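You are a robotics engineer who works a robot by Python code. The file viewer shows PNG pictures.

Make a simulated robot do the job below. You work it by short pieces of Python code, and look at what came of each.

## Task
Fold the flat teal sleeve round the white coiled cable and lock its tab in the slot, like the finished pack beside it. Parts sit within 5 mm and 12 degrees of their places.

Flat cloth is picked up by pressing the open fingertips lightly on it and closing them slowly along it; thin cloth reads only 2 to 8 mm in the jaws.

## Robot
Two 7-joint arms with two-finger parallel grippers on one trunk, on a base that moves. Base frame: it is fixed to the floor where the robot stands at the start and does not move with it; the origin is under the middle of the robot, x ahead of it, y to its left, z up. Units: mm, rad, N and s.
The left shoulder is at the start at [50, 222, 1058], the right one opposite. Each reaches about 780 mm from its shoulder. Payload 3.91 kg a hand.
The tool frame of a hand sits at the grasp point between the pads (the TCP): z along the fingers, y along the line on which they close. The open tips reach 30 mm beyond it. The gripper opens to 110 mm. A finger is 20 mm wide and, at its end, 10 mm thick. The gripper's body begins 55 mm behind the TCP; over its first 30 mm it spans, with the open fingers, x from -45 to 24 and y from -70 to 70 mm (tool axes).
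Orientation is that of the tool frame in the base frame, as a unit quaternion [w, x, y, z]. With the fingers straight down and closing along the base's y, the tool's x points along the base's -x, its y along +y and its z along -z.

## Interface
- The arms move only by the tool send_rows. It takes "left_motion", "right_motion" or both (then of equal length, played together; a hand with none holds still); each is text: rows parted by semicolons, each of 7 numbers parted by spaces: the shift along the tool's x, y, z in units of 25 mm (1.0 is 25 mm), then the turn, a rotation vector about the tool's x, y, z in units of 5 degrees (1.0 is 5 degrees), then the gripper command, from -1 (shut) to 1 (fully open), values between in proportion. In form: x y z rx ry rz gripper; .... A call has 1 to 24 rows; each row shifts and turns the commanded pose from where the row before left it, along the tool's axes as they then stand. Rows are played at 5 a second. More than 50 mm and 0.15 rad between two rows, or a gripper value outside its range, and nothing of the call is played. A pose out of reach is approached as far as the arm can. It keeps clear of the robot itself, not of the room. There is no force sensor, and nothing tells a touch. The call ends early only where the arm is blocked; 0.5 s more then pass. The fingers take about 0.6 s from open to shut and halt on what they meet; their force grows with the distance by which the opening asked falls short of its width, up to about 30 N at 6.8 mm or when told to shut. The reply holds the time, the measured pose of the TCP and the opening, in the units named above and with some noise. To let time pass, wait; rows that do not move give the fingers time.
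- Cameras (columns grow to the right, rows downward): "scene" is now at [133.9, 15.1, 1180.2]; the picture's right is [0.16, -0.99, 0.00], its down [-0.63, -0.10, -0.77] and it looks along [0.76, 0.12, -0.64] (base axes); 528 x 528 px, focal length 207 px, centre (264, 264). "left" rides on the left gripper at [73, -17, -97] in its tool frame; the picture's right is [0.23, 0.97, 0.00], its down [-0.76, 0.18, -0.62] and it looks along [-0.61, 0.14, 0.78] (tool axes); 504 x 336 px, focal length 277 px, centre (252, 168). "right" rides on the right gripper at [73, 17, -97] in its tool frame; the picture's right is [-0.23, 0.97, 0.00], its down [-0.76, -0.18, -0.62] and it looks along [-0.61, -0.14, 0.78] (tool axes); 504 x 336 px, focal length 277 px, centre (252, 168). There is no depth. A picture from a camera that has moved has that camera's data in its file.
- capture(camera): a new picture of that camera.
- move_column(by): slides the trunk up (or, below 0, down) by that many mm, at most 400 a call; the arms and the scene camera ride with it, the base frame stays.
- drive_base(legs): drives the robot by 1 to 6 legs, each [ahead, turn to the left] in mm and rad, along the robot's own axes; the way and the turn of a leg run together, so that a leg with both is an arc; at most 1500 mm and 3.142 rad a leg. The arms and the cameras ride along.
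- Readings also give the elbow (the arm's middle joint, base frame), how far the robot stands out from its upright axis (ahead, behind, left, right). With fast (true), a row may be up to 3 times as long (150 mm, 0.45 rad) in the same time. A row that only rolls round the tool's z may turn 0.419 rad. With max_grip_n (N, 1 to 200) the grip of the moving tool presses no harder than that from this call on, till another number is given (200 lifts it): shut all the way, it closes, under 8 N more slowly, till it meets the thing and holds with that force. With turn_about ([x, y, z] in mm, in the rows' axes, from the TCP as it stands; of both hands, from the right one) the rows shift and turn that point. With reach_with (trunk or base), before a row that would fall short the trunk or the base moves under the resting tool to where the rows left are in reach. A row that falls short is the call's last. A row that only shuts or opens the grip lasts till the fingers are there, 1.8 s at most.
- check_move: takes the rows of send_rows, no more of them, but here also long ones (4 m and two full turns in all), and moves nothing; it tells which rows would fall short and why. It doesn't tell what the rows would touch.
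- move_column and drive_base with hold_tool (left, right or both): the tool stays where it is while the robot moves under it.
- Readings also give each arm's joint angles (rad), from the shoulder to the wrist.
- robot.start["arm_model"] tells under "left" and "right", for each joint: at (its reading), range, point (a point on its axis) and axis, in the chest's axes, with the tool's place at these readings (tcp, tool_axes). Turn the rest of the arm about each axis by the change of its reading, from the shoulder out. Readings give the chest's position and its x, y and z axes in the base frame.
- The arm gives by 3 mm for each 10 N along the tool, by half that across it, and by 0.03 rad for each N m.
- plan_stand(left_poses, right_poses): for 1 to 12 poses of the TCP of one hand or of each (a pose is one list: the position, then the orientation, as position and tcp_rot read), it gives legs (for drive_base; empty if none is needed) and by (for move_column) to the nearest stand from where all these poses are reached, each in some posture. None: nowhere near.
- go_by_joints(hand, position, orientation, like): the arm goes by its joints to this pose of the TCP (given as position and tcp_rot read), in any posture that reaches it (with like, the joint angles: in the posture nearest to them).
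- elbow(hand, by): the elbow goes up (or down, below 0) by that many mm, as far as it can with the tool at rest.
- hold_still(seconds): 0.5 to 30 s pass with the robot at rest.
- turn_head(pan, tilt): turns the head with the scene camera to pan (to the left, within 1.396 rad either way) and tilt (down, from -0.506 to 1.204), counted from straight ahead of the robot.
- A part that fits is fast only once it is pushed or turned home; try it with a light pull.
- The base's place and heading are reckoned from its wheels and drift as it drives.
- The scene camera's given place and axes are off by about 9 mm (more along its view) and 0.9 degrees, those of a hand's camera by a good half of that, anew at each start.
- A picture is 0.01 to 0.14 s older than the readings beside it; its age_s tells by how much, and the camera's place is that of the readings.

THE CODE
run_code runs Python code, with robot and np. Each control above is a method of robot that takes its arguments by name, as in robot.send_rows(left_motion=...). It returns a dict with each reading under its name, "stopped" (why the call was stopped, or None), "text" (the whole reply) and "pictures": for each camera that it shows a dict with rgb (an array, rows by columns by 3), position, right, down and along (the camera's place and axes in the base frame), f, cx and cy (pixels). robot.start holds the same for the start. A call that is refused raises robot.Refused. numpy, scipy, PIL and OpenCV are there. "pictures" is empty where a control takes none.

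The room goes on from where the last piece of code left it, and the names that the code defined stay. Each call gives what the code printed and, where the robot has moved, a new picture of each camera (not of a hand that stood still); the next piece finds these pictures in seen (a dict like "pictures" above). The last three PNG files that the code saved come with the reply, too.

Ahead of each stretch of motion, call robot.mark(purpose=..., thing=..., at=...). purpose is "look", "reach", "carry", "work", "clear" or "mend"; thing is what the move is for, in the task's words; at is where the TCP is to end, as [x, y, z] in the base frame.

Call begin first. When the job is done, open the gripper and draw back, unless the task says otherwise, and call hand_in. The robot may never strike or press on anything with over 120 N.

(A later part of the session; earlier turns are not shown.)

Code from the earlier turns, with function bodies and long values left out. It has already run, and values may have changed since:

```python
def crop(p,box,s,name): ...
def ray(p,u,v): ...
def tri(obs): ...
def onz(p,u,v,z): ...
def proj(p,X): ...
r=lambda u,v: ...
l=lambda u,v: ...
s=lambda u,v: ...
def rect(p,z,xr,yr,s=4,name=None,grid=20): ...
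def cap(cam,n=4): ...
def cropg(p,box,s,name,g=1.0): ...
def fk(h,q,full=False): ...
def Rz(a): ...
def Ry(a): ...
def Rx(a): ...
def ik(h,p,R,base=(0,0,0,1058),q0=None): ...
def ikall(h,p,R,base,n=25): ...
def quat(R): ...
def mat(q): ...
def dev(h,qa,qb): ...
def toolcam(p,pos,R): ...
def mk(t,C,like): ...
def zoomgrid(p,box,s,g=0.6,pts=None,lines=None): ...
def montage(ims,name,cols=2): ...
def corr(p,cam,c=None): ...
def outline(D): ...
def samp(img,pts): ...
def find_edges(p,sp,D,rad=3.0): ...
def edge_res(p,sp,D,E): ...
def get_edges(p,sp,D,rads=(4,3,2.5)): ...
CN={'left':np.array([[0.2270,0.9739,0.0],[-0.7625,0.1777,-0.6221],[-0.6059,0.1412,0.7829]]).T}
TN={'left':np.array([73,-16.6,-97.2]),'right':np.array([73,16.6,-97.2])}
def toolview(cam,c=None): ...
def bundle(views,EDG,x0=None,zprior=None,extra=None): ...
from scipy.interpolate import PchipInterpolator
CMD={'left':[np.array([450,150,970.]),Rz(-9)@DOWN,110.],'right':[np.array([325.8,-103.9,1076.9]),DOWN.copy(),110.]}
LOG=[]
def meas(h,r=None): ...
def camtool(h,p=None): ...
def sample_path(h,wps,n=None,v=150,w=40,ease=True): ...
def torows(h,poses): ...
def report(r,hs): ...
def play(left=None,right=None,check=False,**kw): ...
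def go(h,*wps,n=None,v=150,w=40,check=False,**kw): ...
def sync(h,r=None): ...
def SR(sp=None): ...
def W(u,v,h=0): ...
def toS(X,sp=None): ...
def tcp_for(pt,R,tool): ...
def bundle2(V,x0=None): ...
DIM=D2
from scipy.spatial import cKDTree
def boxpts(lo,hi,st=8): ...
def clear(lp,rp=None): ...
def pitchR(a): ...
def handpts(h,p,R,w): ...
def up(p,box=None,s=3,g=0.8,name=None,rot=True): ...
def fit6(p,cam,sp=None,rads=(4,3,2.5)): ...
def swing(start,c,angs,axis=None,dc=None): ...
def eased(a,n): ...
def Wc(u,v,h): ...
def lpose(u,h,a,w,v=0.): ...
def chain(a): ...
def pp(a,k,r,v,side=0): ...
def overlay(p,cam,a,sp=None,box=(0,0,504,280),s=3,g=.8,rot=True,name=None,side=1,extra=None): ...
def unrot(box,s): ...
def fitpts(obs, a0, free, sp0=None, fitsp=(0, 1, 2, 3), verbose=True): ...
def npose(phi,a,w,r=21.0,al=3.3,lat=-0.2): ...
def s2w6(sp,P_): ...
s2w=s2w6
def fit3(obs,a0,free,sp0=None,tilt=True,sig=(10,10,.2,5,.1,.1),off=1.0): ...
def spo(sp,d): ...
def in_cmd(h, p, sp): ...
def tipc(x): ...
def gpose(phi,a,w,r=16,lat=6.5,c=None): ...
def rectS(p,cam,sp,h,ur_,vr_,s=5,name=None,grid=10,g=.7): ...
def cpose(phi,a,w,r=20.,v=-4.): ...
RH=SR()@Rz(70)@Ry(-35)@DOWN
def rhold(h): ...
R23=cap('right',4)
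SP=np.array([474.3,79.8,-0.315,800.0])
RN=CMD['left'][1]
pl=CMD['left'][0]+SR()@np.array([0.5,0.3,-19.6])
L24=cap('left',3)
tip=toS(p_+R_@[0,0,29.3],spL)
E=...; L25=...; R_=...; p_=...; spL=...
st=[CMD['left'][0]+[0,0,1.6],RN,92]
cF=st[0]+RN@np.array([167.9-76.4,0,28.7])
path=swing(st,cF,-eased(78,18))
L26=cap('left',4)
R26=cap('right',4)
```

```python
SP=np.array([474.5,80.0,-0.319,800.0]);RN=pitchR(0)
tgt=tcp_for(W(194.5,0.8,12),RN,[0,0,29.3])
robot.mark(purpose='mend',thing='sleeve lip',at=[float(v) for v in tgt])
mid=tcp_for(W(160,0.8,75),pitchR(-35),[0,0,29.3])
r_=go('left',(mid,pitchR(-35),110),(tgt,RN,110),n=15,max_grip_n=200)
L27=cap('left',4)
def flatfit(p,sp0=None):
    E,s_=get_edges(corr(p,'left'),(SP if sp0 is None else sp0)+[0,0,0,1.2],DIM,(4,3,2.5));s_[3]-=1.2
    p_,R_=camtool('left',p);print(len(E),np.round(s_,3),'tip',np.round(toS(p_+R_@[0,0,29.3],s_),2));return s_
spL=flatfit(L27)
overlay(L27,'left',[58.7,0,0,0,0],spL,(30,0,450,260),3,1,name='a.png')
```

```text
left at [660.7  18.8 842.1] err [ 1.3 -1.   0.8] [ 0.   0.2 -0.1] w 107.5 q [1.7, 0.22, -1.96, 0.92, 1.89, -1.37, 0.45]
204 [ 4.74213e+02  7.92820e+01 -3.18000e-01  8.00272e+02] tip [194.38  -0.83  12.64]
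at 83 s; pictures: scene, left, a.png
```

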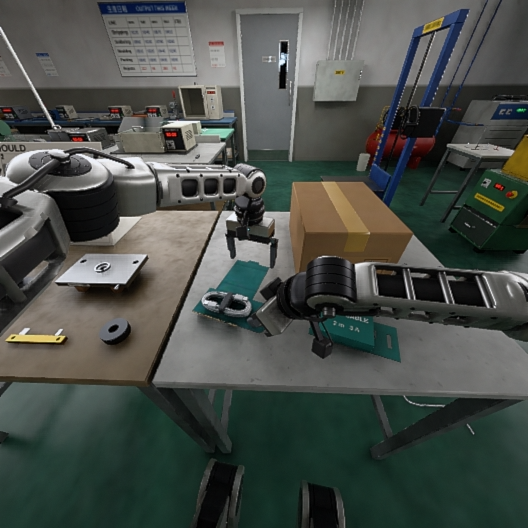

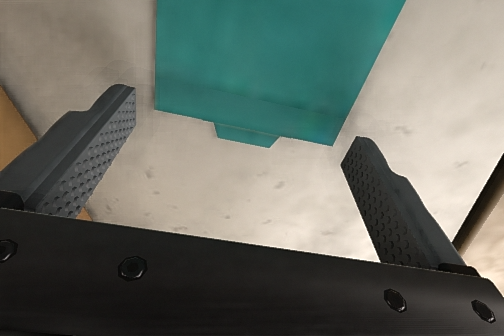

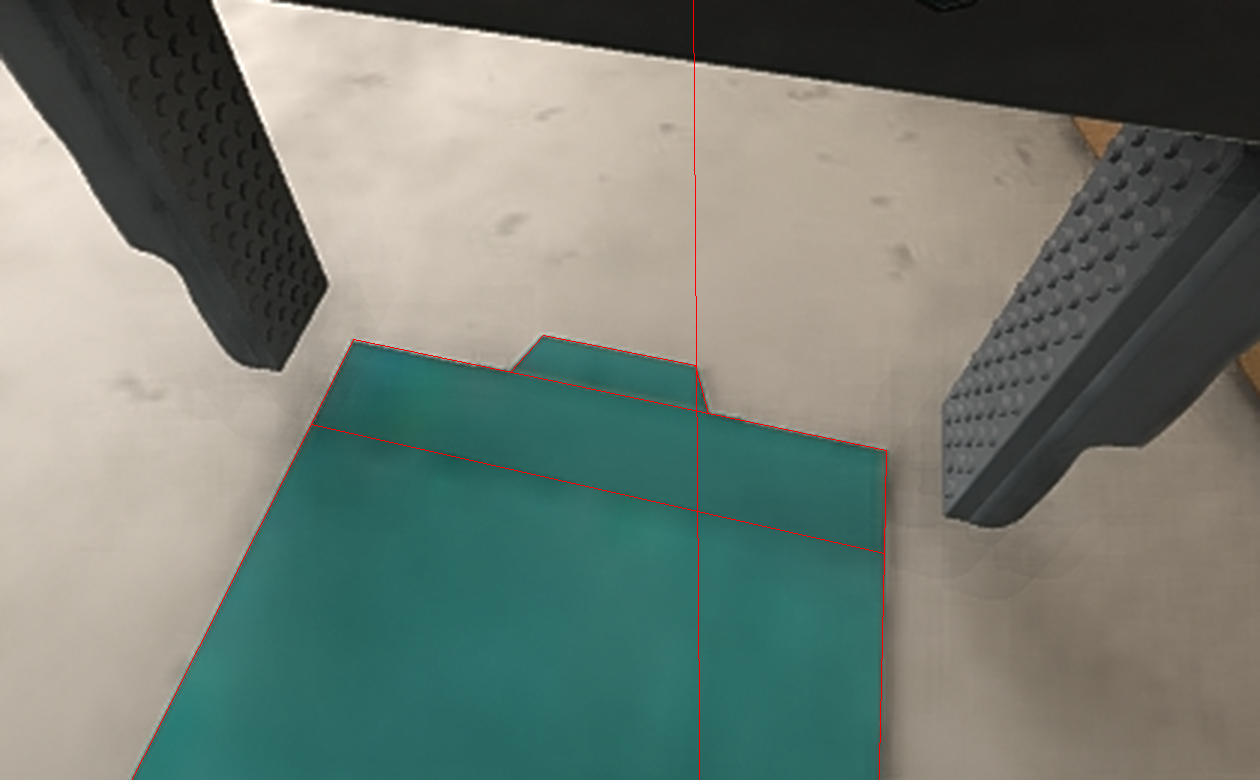

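```python
pl=CMD['left'][0]+SR()@np.array([-0.4,0.8,-15.2])
r_=go('left',(pl,RN,110),n=4)
r_=play(left=[[pl,RN,92]],max_grip_n=7)
L28=cap('left',3);spL=flatfit(L28,spL)
montage([zoomgrid(L25,(115,70,175,150),9,1),zoomgrid(L25,(315,115,375,195),9,1),zoomgrid(L28,(115,70,175,150),9,1),zoomgrid(L28,(315,115,375,195),9,1)],'a.png')
```

```text
left at [660.2  19.5 829.9] err [ 0.9 -1.1  3.8] [-0.1 -0.2 -0. ] w 107.4 q [1.69, 0.22, -2.0, 0.92, 1.92, -1.32, 0.45]
left at [660.5  19.5 829.9] err [ 1.2 -1.1  3.8] [-0.1 -0.2 -0. ] w 99.3 q [1.69, 0.22, -2.0, 0.92, 1.92, -1.33, 0.45]
240 [ 4.73522e+02  8.01480e+01 -3.20000e-01  8.00800e+02] tip [ 1.9498e+02  1.5000e-01 -9.0000e-02]
at 85 s; pictures: scene, left, a.png
```

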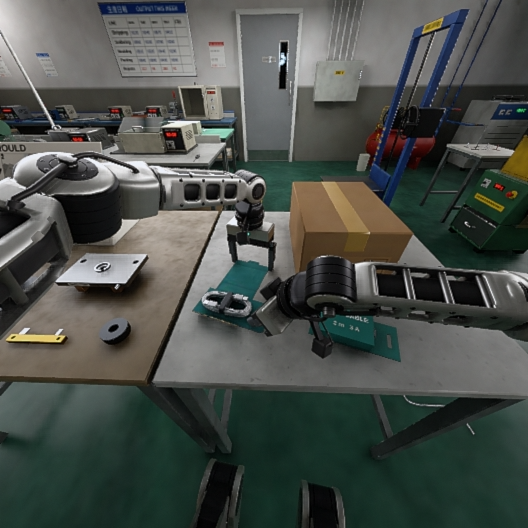

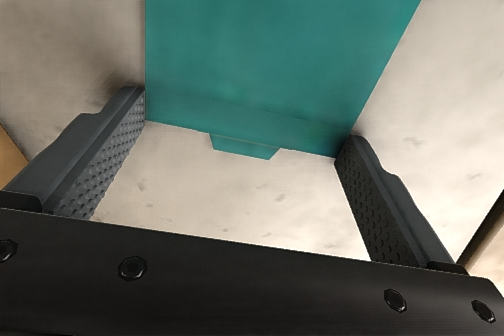

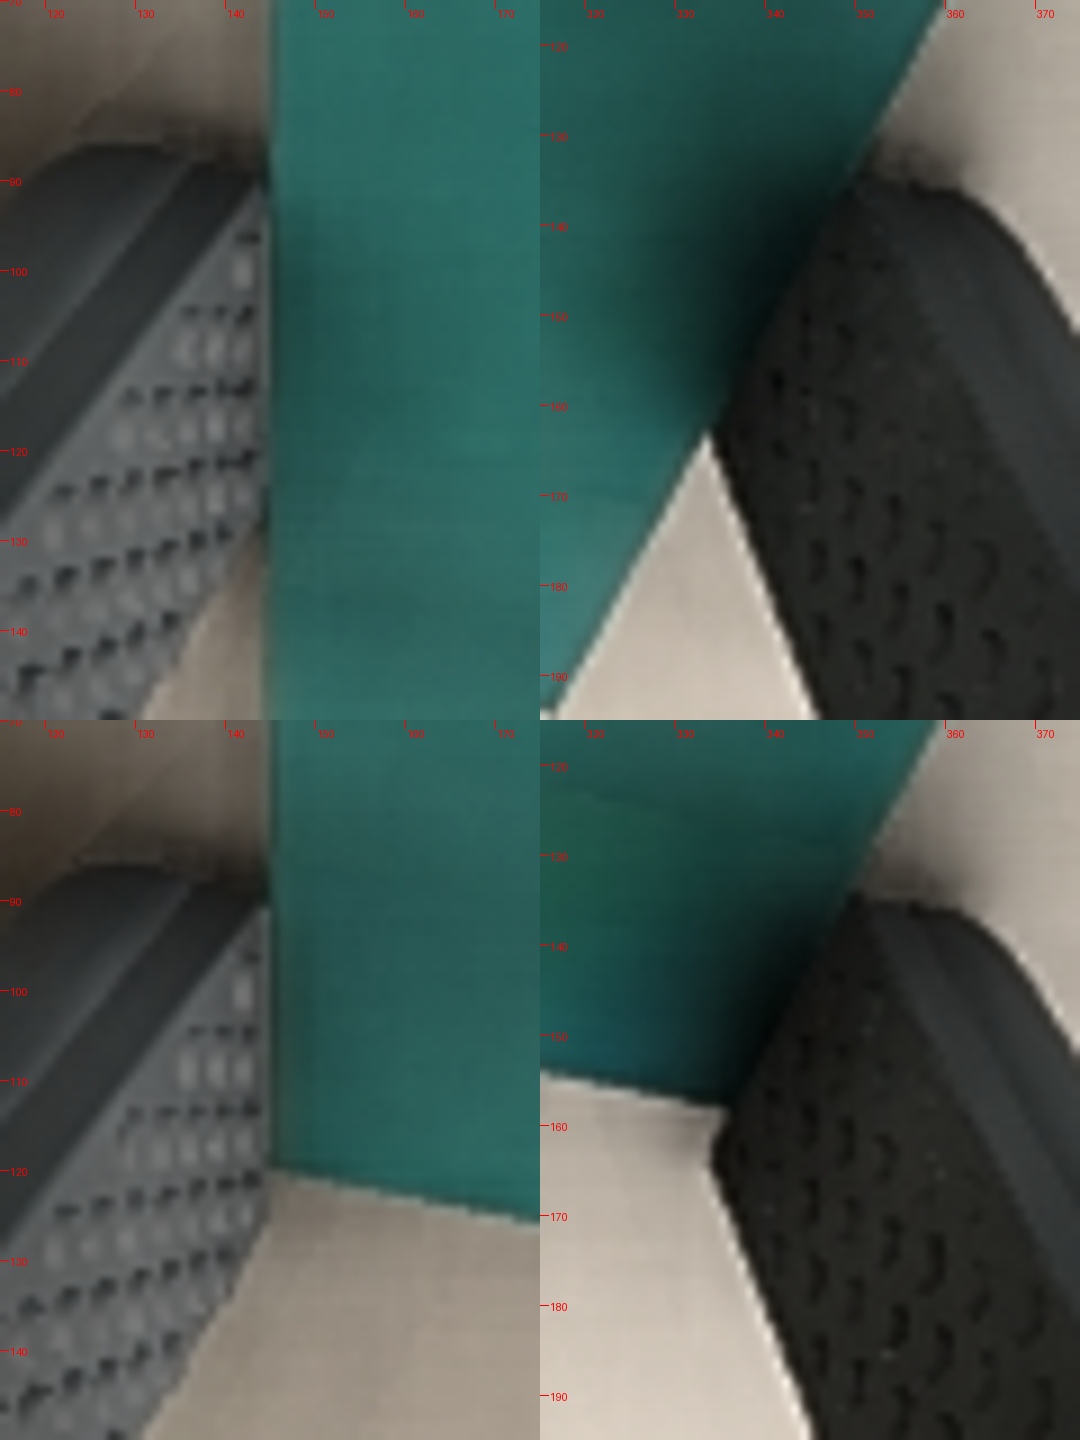

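```python
def panelT(a,k):
    o,d_,n=chain(a)[k];return np.array([o[0],0,o[1]]),np.array([[d_[0],0,n[0]],[0,1,0],[d_[1],0,n[1]]])
class Grasp:
    # hand pose as a function of the fold angles; o,Q: the sleeve frame in the hand's commanded frame
    def __init__(s,o,Q,a,k,pose):
        s.o,s.Q,s.k=np.array(o),Q,k;t,M=panelT(a,k);s.p=M.T@(Q.T@(pose[0]-o)-t);s.R=M.T@Q.T@pose[1]
    def __call__(s,a,w=92,d=(0,0,0)):
        t,M=panelT(a,s.k);return [s.o+s.Q@(t+M@s.p+np.array(d)),s.Q@M@s.R,w]
def angpath(keys,n):
    keys=np.array(keys,float);dd=np.r_[0,np.cumsum(np.abs(np.diff(keys,axis=0)).max(1))]
    return PchipInterpolator(dd,keys)(eased(dd[-1],n))
free=[CMD['left'][0]+[0,0,2.8],RN,92]
o=free[0]+RN@[0,0,29.3]-SR()@np.array([195.0,0.15,0])
G=Grasp(o,SR(),[58.7,0,0,0,0],'lip',free);print(toS(o))
robot.mark(purpose='work',thing='sleeve lid',at=[float(v) for v in G([58.7,8,70,0,0])[0]])
path=[free]+[G([58.7,0.15*x,0.85*x,0,0]) for x in (1,2.7,5,8,12,16,20)]
r_=play(left=path)
L29=cap('left',3)
overlay(L29,'left',[58.7,3,17,0,0],SP,(30,0,450,260),3,1,name='a.png')
```

```text
[-0.9   1.45 -0.4 ]
left at [645.8  25.1 859.9] err [ 1.  -0.4  0.2] [0.2 0.2 0.2] w 99.2 q [1.86, 0.44, -2.08, 1.46, 1.62, -0.99, 0.84]
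at 87 s; pictures: scene, left, a.png
```

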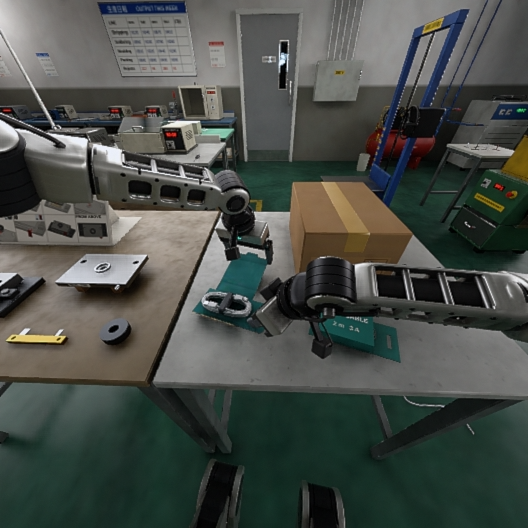

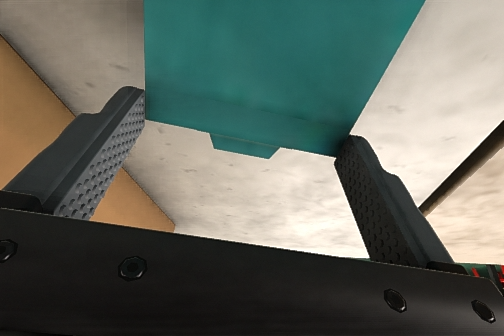

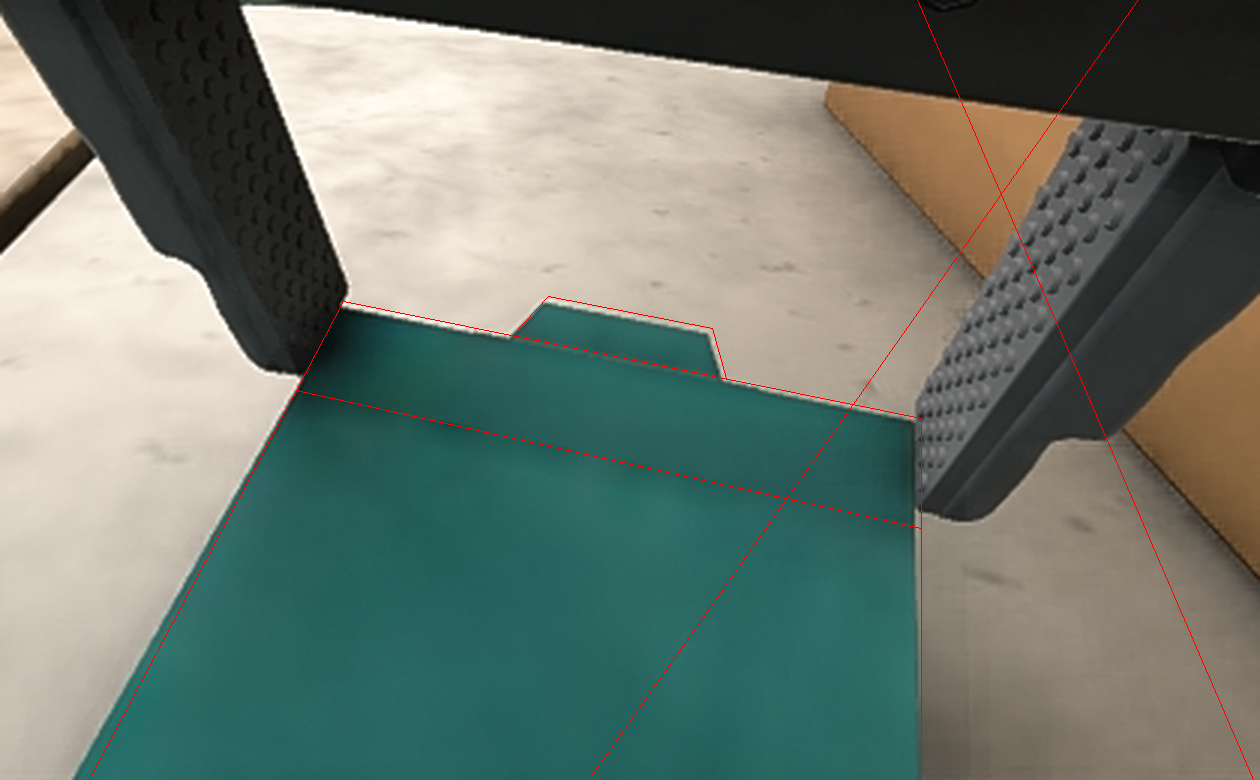

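```python
OBS=np.vstack([s2w(SP,[pp([58.7,0,0,0,0],'near',26.9,v) for v in np.arange(-50,51,5)]),s2w(SP,boxpts([14,-55,15],[67,55,22],5))])
tO=cKDTree(OBS)
def clearO(x): return {k:round(float(tO.query(v)[0].min())) for k,v in handpts('left',x[0],x[1],100).items()}
for a_ in ([58.7,6,54,0,0],[58.7,8,62,0,0],[58.7,8,66,0,0],[58.7,8,70,0,0],[58.7,14,64,0,0]):
    x=G(a_);print(a_,clearO(x),clear([x[0],x[1],100]))
```

```text
[58.7, 6, 54, 0, 0] {'body': 81, 'wrist': 95, 'cam': 34, 'fing': 83} {'body': (30, 103), 'wrist': (60, 117), 'cam': (50, 56), 'fing': (46, 72)}
[58.7, 8, 62, 0, 0] {'body': 73, 'wrist': 76, 'cam': 15, 'fing': 76} {'body': (21, 95), 'wrist': (54, 99), 'cam': (43, 38), 'fing': (40, 80)}
[58.7, 8, 66, 0, 0] {'body': 69, 'wrist': 67, 'cam': 6, 'fing': 74} {'body': (21, 91), 'wrist': (55, 91), 'cam': (42, 30), 'fing': (38, 81)}
[58.7, 8, 70, 0, 0] {'body': 65, 'wrist': 60, 'cam': 2, 'fing': 71} {'body': (21, 87), 'wrist': (53, 82), 'cam': (42, 22), 'fing': (36, 83)}
[58.7, 14, 64, 0, 0] {'body': 68, 'wrist': 63, 'cam': 1, 'fing': 73} {'body': (21, 90), 'wrist': (54, 85), 'cam': (42, 24), 'fing': (35, 86)}
at 87 s; pictures: none, as the robot has not moved
```

```python
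path=[G(a_) for a_ in angpath([[58.7,3,17,0,0],[58.7,3,40,0,0],[58.7,5,65,0,0]],13)]
r_=play(left=path)
L30=cap('left',3);R30=cap('right',3)
overlay(L30,'left',[58.7,5,65,0,0],SP,(30,0,450,260),3,1,name='a.png');overlay(R30,'right',[58.7,5,65,0,0],SP,(100,30,470,260),3.5,name='b.png')
```

```text
left at [579.3  46.1 897.5] err [ 2.4 -1.8 -0.3] [0.1 0.  0.1] w 91.7 q [1.76, 0.79, -2.15, 2.24, 0.04, -1.16, 1.9]
at 91 s; pictures: scene, left, a.png, b.png
```

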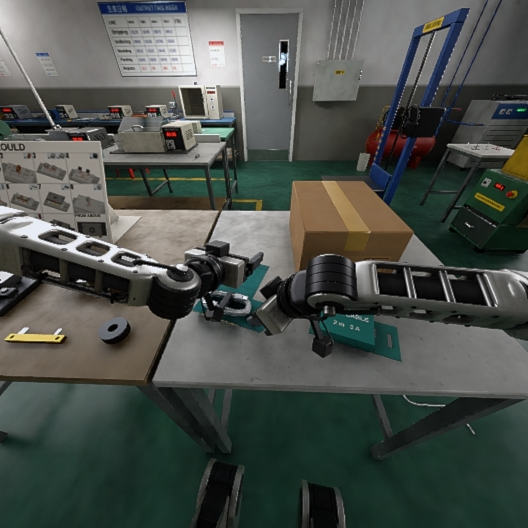

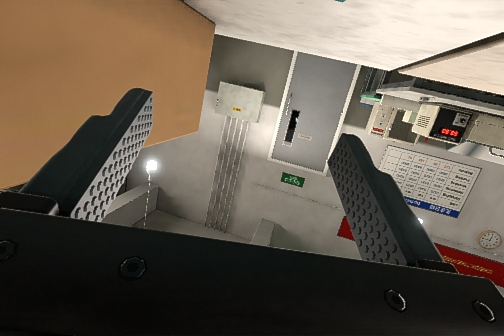

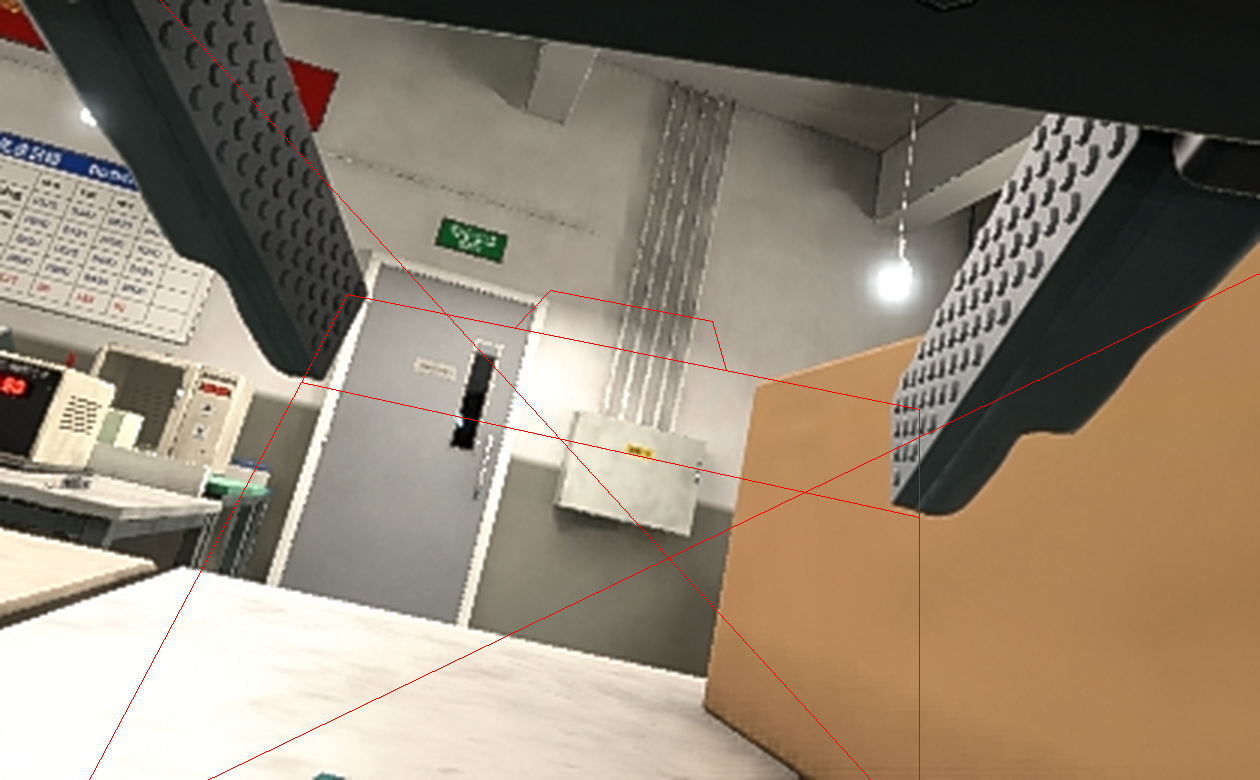

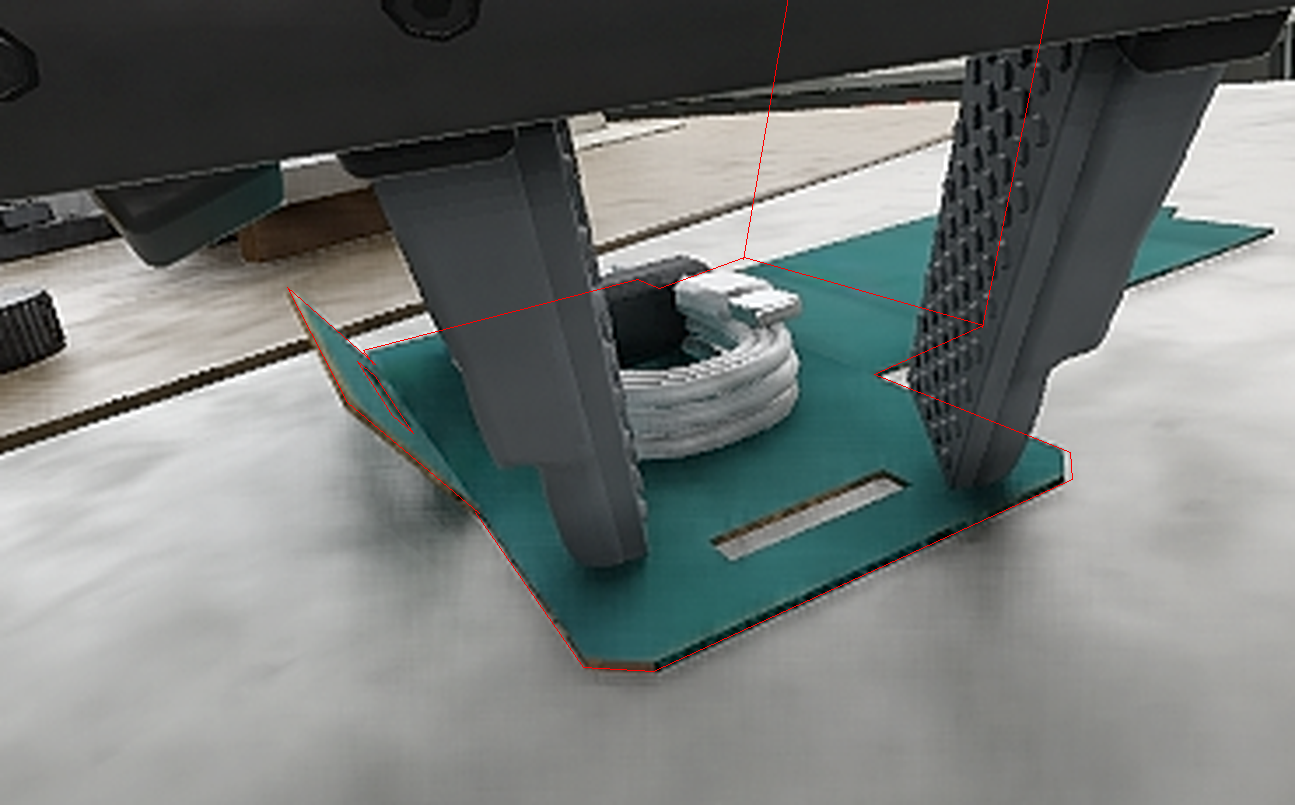

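```python
pl_,Rl_=camtool('left',L30);pc=corr(R30,'right')
ex=[]
for lo,hi in ((TN['left']+[-10,-18,-28],TN['left']+[25,18,8]),):
    import itertools
    cs=np.array(list(itertools.product(*zip(lo,hi))))
    for i,j in itertools.combinations(range(8),2):
        if (np.abs(cs[i]-cs[j])>1e-6).sum()==1: ex.append(pl_+cs[[i,j]]@Rl_.T)
overlay(R30,'right',[58.7,0,0,0,0],SP,(320,100,504,260),6,name='a.png',extra=ex)
ur=unrot((100,30,470,260),3.5);o_,d_=ray(pc,*ur(157,266))
for t in np.arange(170,230,10): X=o_+d_*t;print(t,np.round(toS(X),1),np.round(Rl_.T@(X-pl_),1))
for k,(c_,r) in enumerate(LOG[-4:]): print(np.round(np.array(r['right_position'])-CMD['right'][0],1))
```

```text
170 [-32.1 -25.   44.6] [  96.7  -25.3 -114.3]
180 [-32.7 -15.2  43.3] [  98.1  -15.4 -114.4]
190 [-33.4  -5.3  42. ] [  99.6   -5.5 -114.5]
200 [-34.    4.6  40.6] [ 101.     4.4 -114.6]
210 [-34.6  14.5  39.3] [ 102.5   14.3 -114.7]
220 [-35.2  24.4  38. ] [ 103.9   24.2 -114.8]
[-0.6 -0.6  4.9]
[-0.6 -0.6  4.9]
[-0.6 -0.5  4.9]
[-0.6 -0.5  4.9]
at 91 s; pictures: a.png
```

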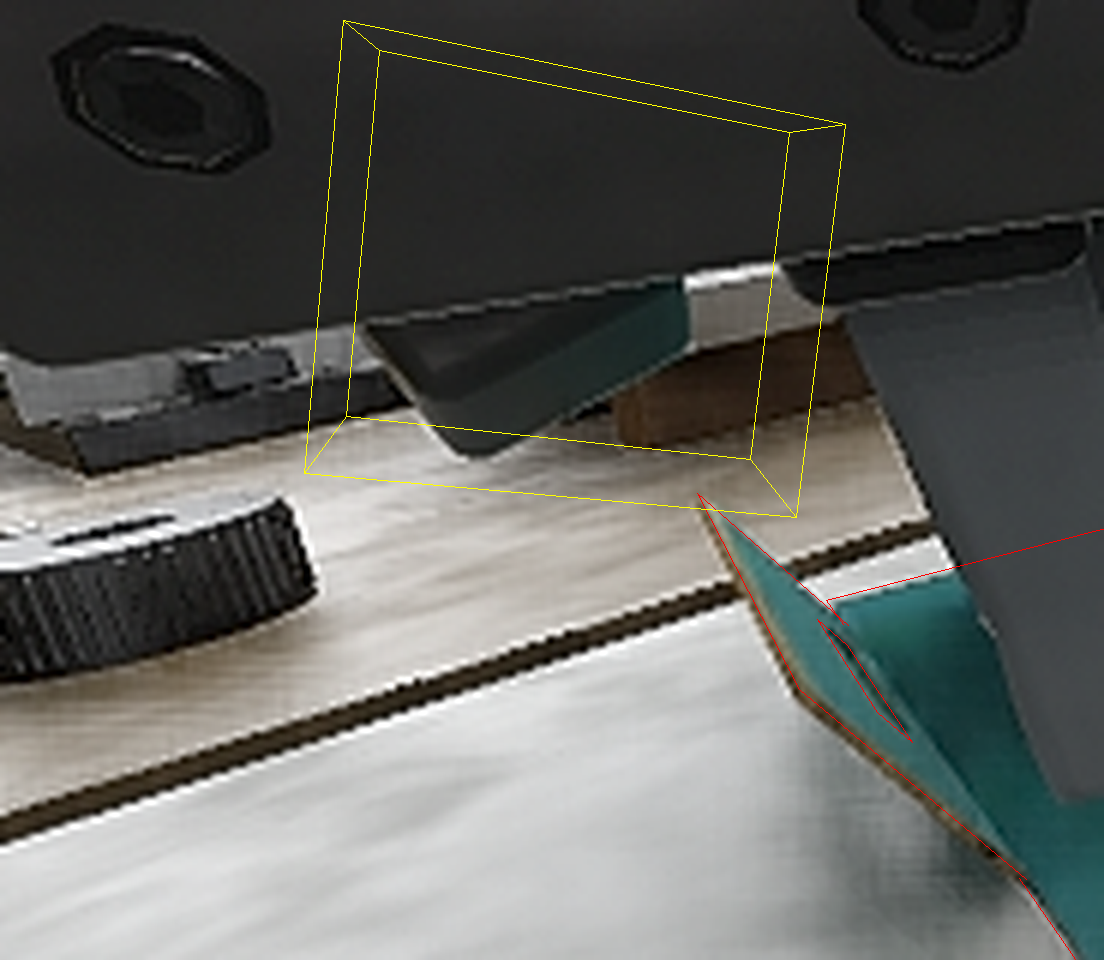

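```python
_old=handpts
def handpts(h,p,R,w):
    o=_old(h,p,R,w);o['cam']=p+(TN[h]+boxpts([-14,-14,-28],[14,14,0],5)@CN[h].T)@R.T;return o
tgt=tcp_for(W(194.1,1.6,9),RN,[0,0,29.3])
robot.mark(purpose='mend',thing='sleeve lip',at=[float(v) for v in tgt])
a=sample_path('left',[(tcp_for(W(170,1.6,65),pitchR(-32),[0,0,29.3]),pitchR(-32),110),(tgt,RN,110)],n=14)
for x in a: x[2]=110.
b=sample_path('right',[(rhold(0.0),RH,41)],n=6)
r_=play(left=a,right=b,max_grip_n=200)
L31=cap('left',4);spL=flatfit(L31)
overlay(L31,'left',[58.7,0,0,0,0],spL,(30,0,450,260),3,1,name='a.png')
```

```text
left at [660.3  21.3 837.1] err [ 1.   0.7 -1.2] [0.1 0.2 0.2] w 110.1 q [1.71, 0.21, -2.01, 0.92, 1.94, -1.34, 0.44]
right at [474.9 -22.9 831.9] err [-0.8  0.3  1.6] [-0.  -0.1 -0. ] w 41.1 q [1.37, 0.44, -1.6, 1.99, -2.12, 1.01, -2.52]
171 [ 4.7538e+02  8.0510e+01 -3.1800e-01  7.9985e+02] tip [194.61   0.54   6.3 ]
at 94 s; pictures: scene, left, a.png
```

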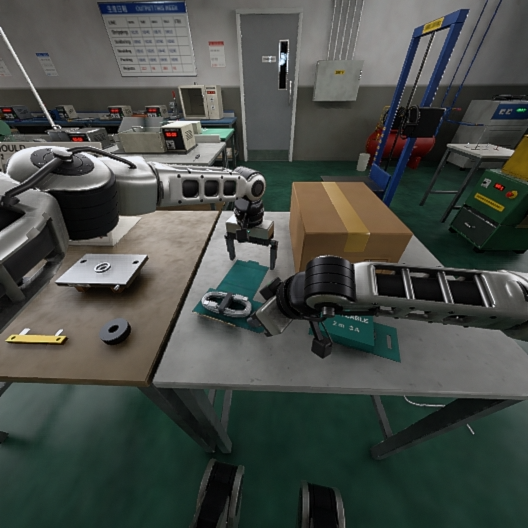

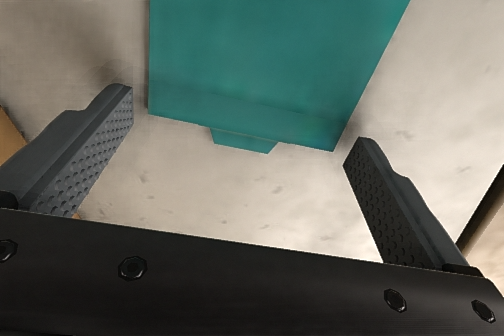

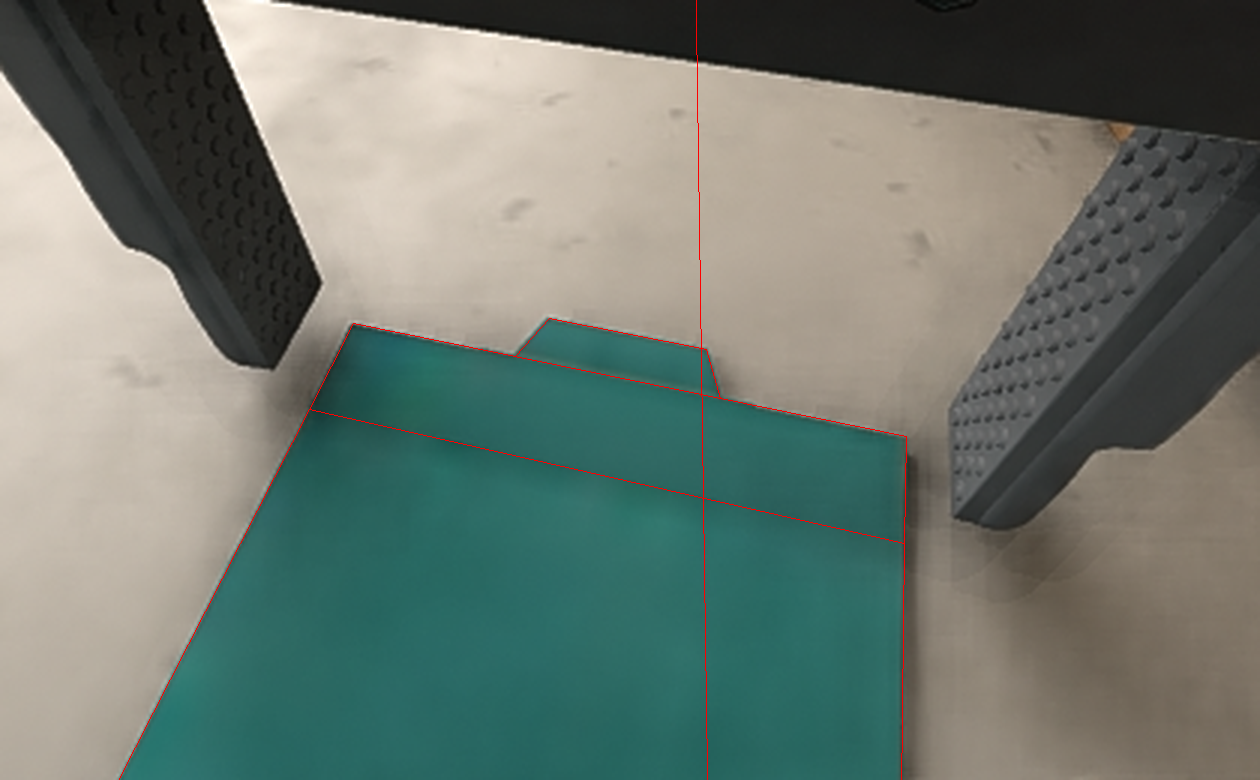

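```python
R31=cap('right',5)
montage([up(x,(95,150,235,215),9,.8) for x in (R23,R26,R30,R31)],'a.png',1)
```

```text
at 94 s; pictures: none, as the robot has not moved
```

```python
montage([up(x,(95,160,165,215),9,.8) for x in (R23,R26,R30,R31)],'b.png',2)
```

```text
at 94 s; pictures: b.png
```

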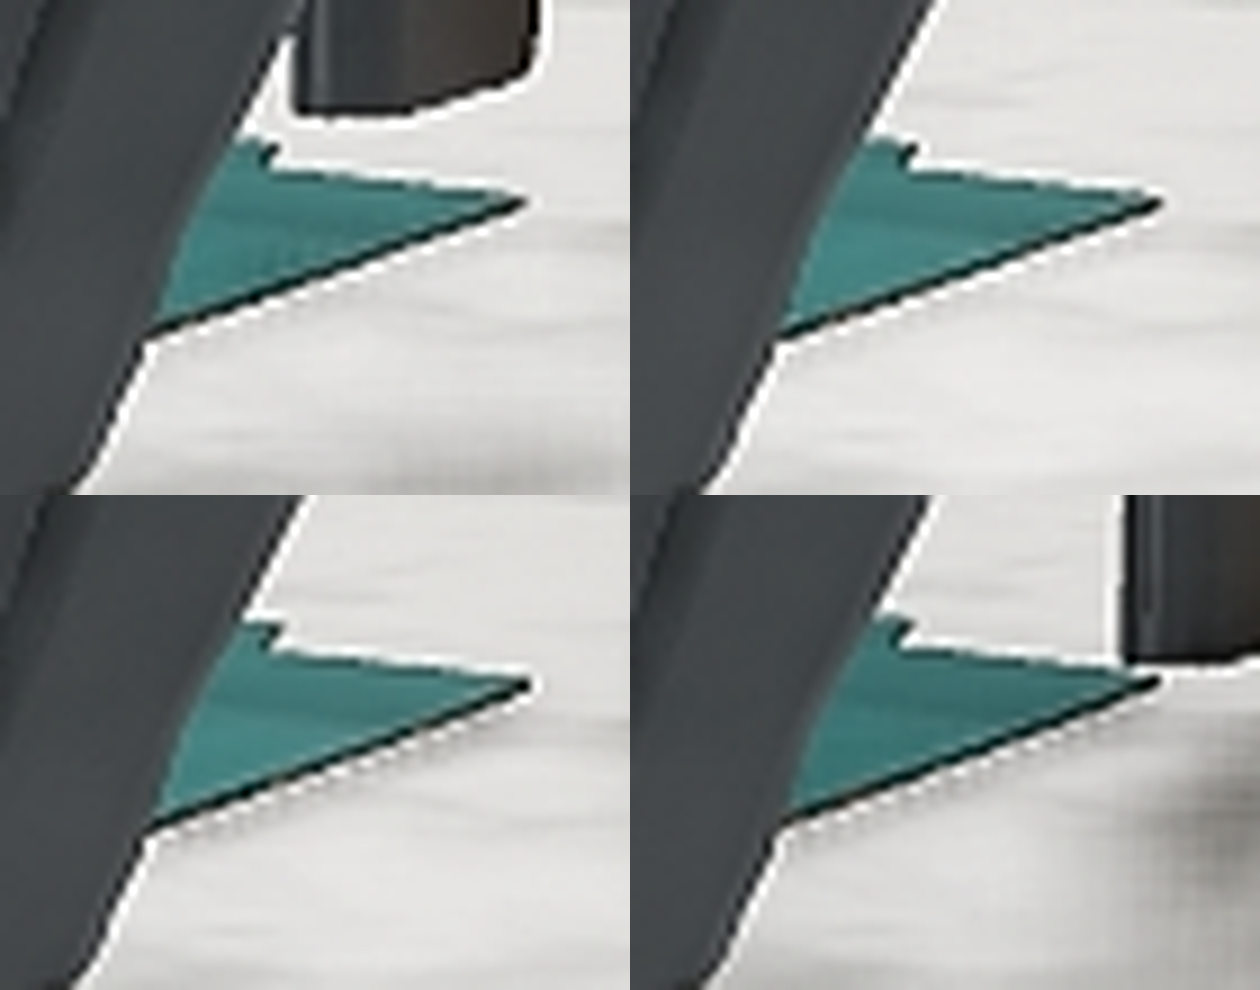

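```python
pl=CMD['left'][0]+SR()@np.array([0,-0.4,0]);pl[2]=827.3
r_=go('left',(pl,RN,110),n=3)
r_=play(left=[[pl,RN,92]],max_grip_n=7)
L32=cap('left',3);spL=flatfit(L32,spL)
p_,R_=camtool('left',L32);tip=toS(p_+R_@[0,0,29.3],spL)
```

```text
left at [659.3  19.2 829.7] err [ 0.1 -1.1  2.4] [-0.   0.   0.1] w 109.5 q [1.7, 0.21, -2.04, 0.92, 1.95, -1.31, 0.44]
left at [659.3  19.  829.7] err [ 0.1 -1.3  2.4] [-0.  -0.1  0.1] w 99.1 q [1.7, 0.21, -2.04, 0.92, 1.95, -1.31, 0.44]
153 [ 4.70601e+02  7.83410e+01 -3.17000e-01  8.05268e+02] tip [196.95   2.21  -4.29]
at 96 s; pictures: scene, left
```

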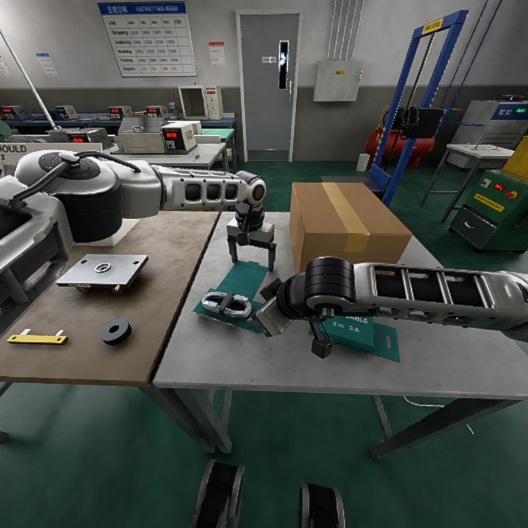

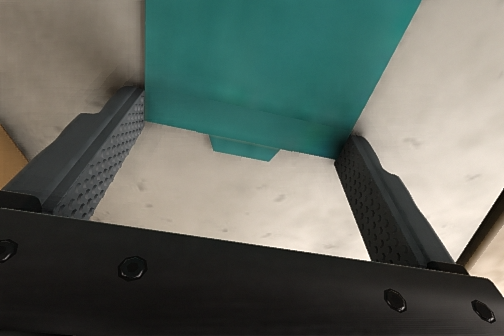

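```python
free=[CMD['left'][0]+[0,0,2.0],RN,92]
o=free[0]+RN@[0,0,29.3]-SR()@np.array([194.8,0.15,0])
G=Grasp(o,SR(),[58.7,0,0.8,0,0],'lip',free);print(toS(o))
x=G([58.7,0,2,44,0]);print(clearO(x),clear([x[0],x[1],100]))
robot.mark(purpose='work',thing='sleeve lip',at=[float(v) for v in x[0]])
r_=play(left=[free]+[G([58.7,0,0.8+1.2*t/44,t,0]) for t in eased(44,22)])
L33=cap('left',3);R33=cap('right',3)
overlay(L33,'left',[58.7,0,2,44,0],SP,(30,0,450,260),3,1,name='a.png');overlay(R33,'right',[58.7,0,2,44,0],SP,(60,30,470,260),3.2,name='b.png')
```

```text
[-0.7   1.05  0.  ]
{'body': 56, 'wrist': 61, 'cam': 11, 'fing': 71} {'body': (48, 54), 'wrist': (65, 83), 'cam': (41, 33), 'fing': (72, 4)}
left at [637.6  26.8 831.6] err [ 0.7 -0.8 -0.3] [0.  0.2 0.1] w 99.0 q [1.76, 0.59, -2.12, 1.81, 0.72, -0.83, 1.52]
at 101 s; pictures: scene, left, a.png, b.png
```

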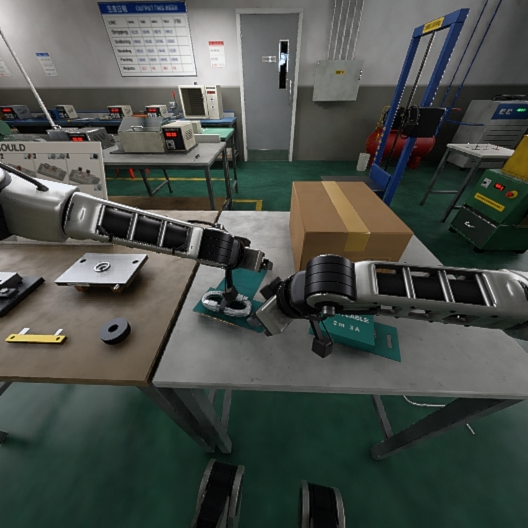

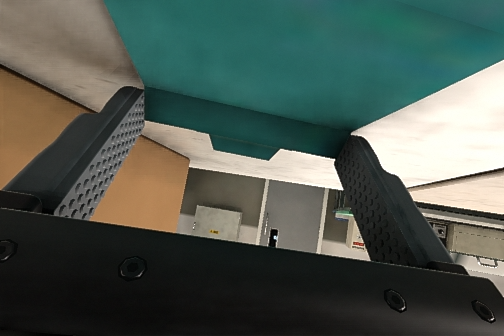

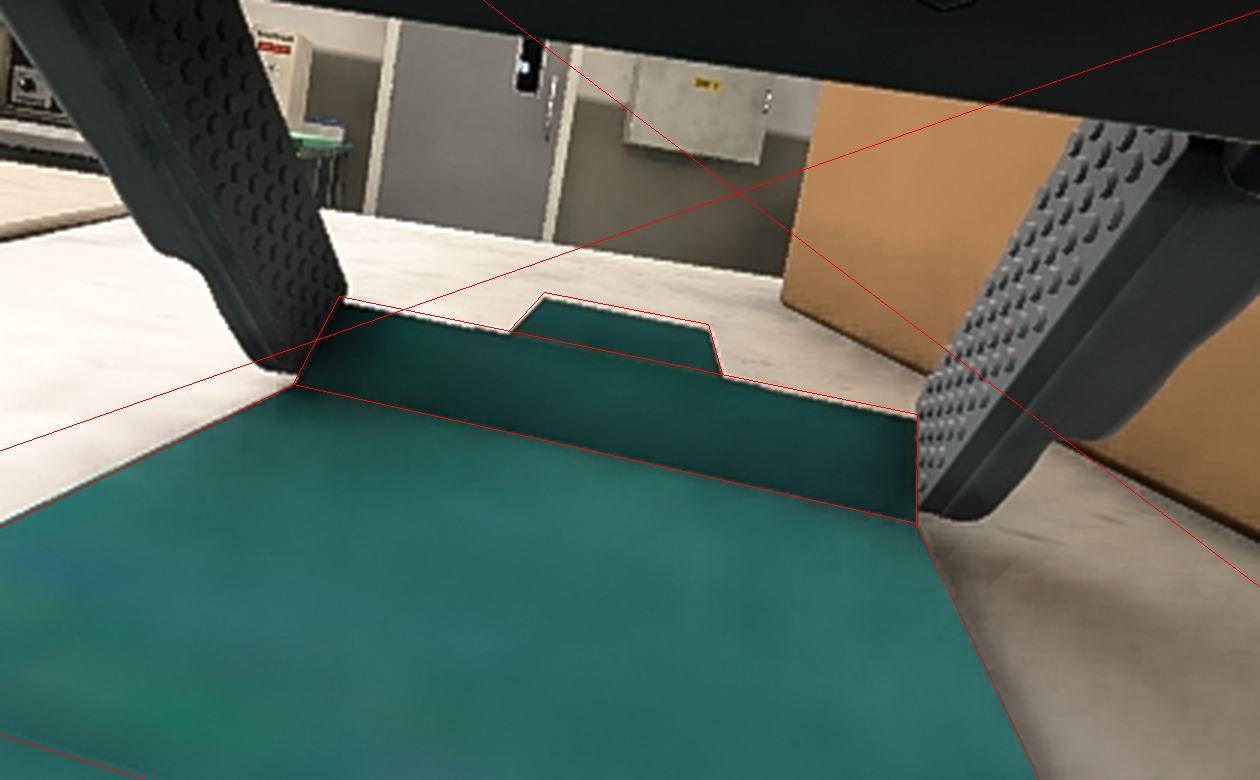

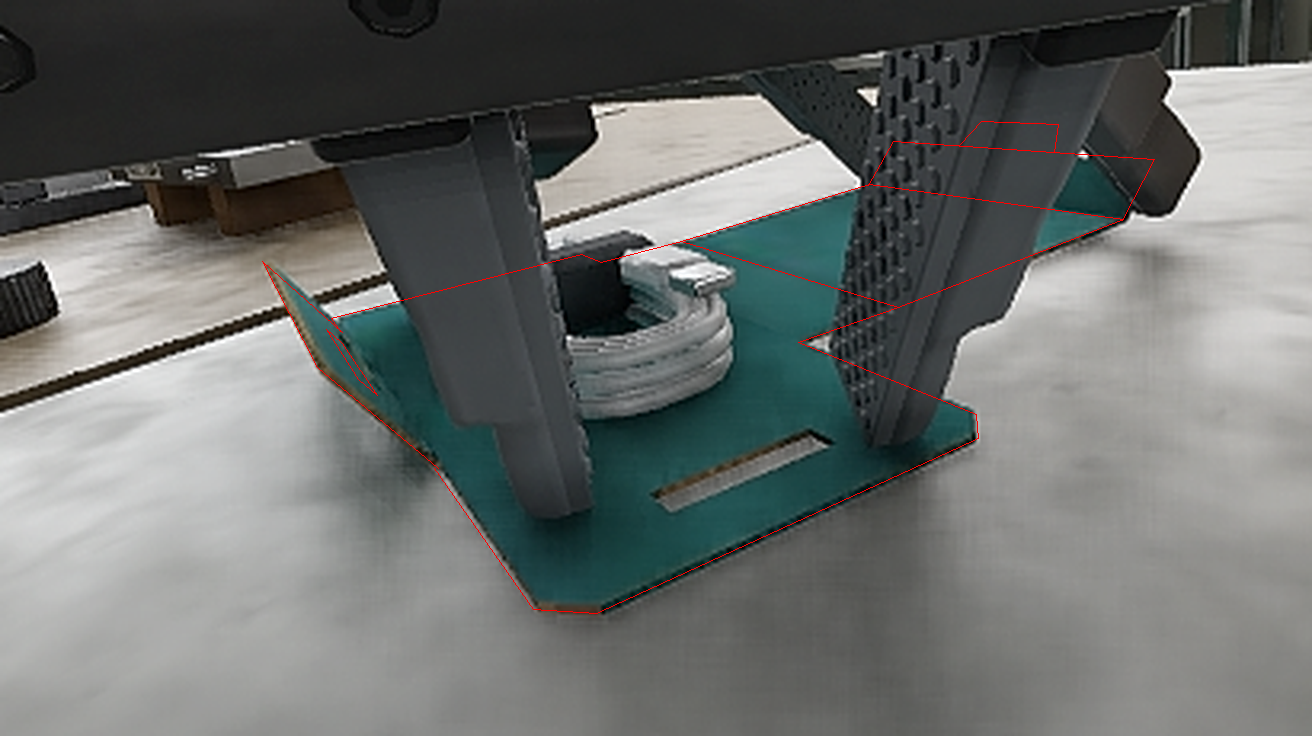

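```python
keys=[[58.7,0,2,44,0],[58.7,1,24,25,0],[58.7,4,44,9,0]]
keys2=[[58.7,4,44,9,0],[58.7,6,64,3,0]]
for k in keys[1:]+keys2[1:]: x=G(k);print(k,clearO(x),clear([x[0],x[1],100]))
robot.mark(purpose='work',thing='sleeve lid',at=[float(v) for v in G(keys2[-1])[0]])
r_=play(left=[G(k) for k in angpath(keys,18)])
L34=cap('left',3);R34=cap('right',3)
overlay(L34,'left',keys[-1],SP,(30,0,450,260),3,1,name='a.png');overlay(R34,'right',keys[-1],SP,(60,30,470,260),3.2,name='b.png')
```

```text
[58.7, 1, 24, 25, 0] {'body': 68, 'wrist': 83, 'cam': 32, 'fing': 82} {'body': (39, 80), 'wrist': (67, 105), 'cam': (50, 54), 'fing': (71, 35)}
[58.7, 4, 44, 9, 0] {'body': 76, 'wrist': 93, 'cam': 38, 'fing': 84} {'body': (32, 97), 'wrist': (62, 115), 'cam': (53, 62), 'fing': (54, 61)}
[58.7, 6, 64, 3, 0] {'body': 69, 'wrist': 69, 'cam': 13, 'fing': 74} {'body': (21, 91), 'wrist': (52, 92), 'cam': (45, 32), 'fing': (41, 79)}
left at [609.3  36.1 885.7] err [ 1.8 -1.2 -0.7] [0.  0.  0.2] w 99.0 q [1.78, 0.73, -2.06, 2.06, 0.45, -0.99, 1.66]
at 105 s; pictures: scene, left, a.png, b.png
```

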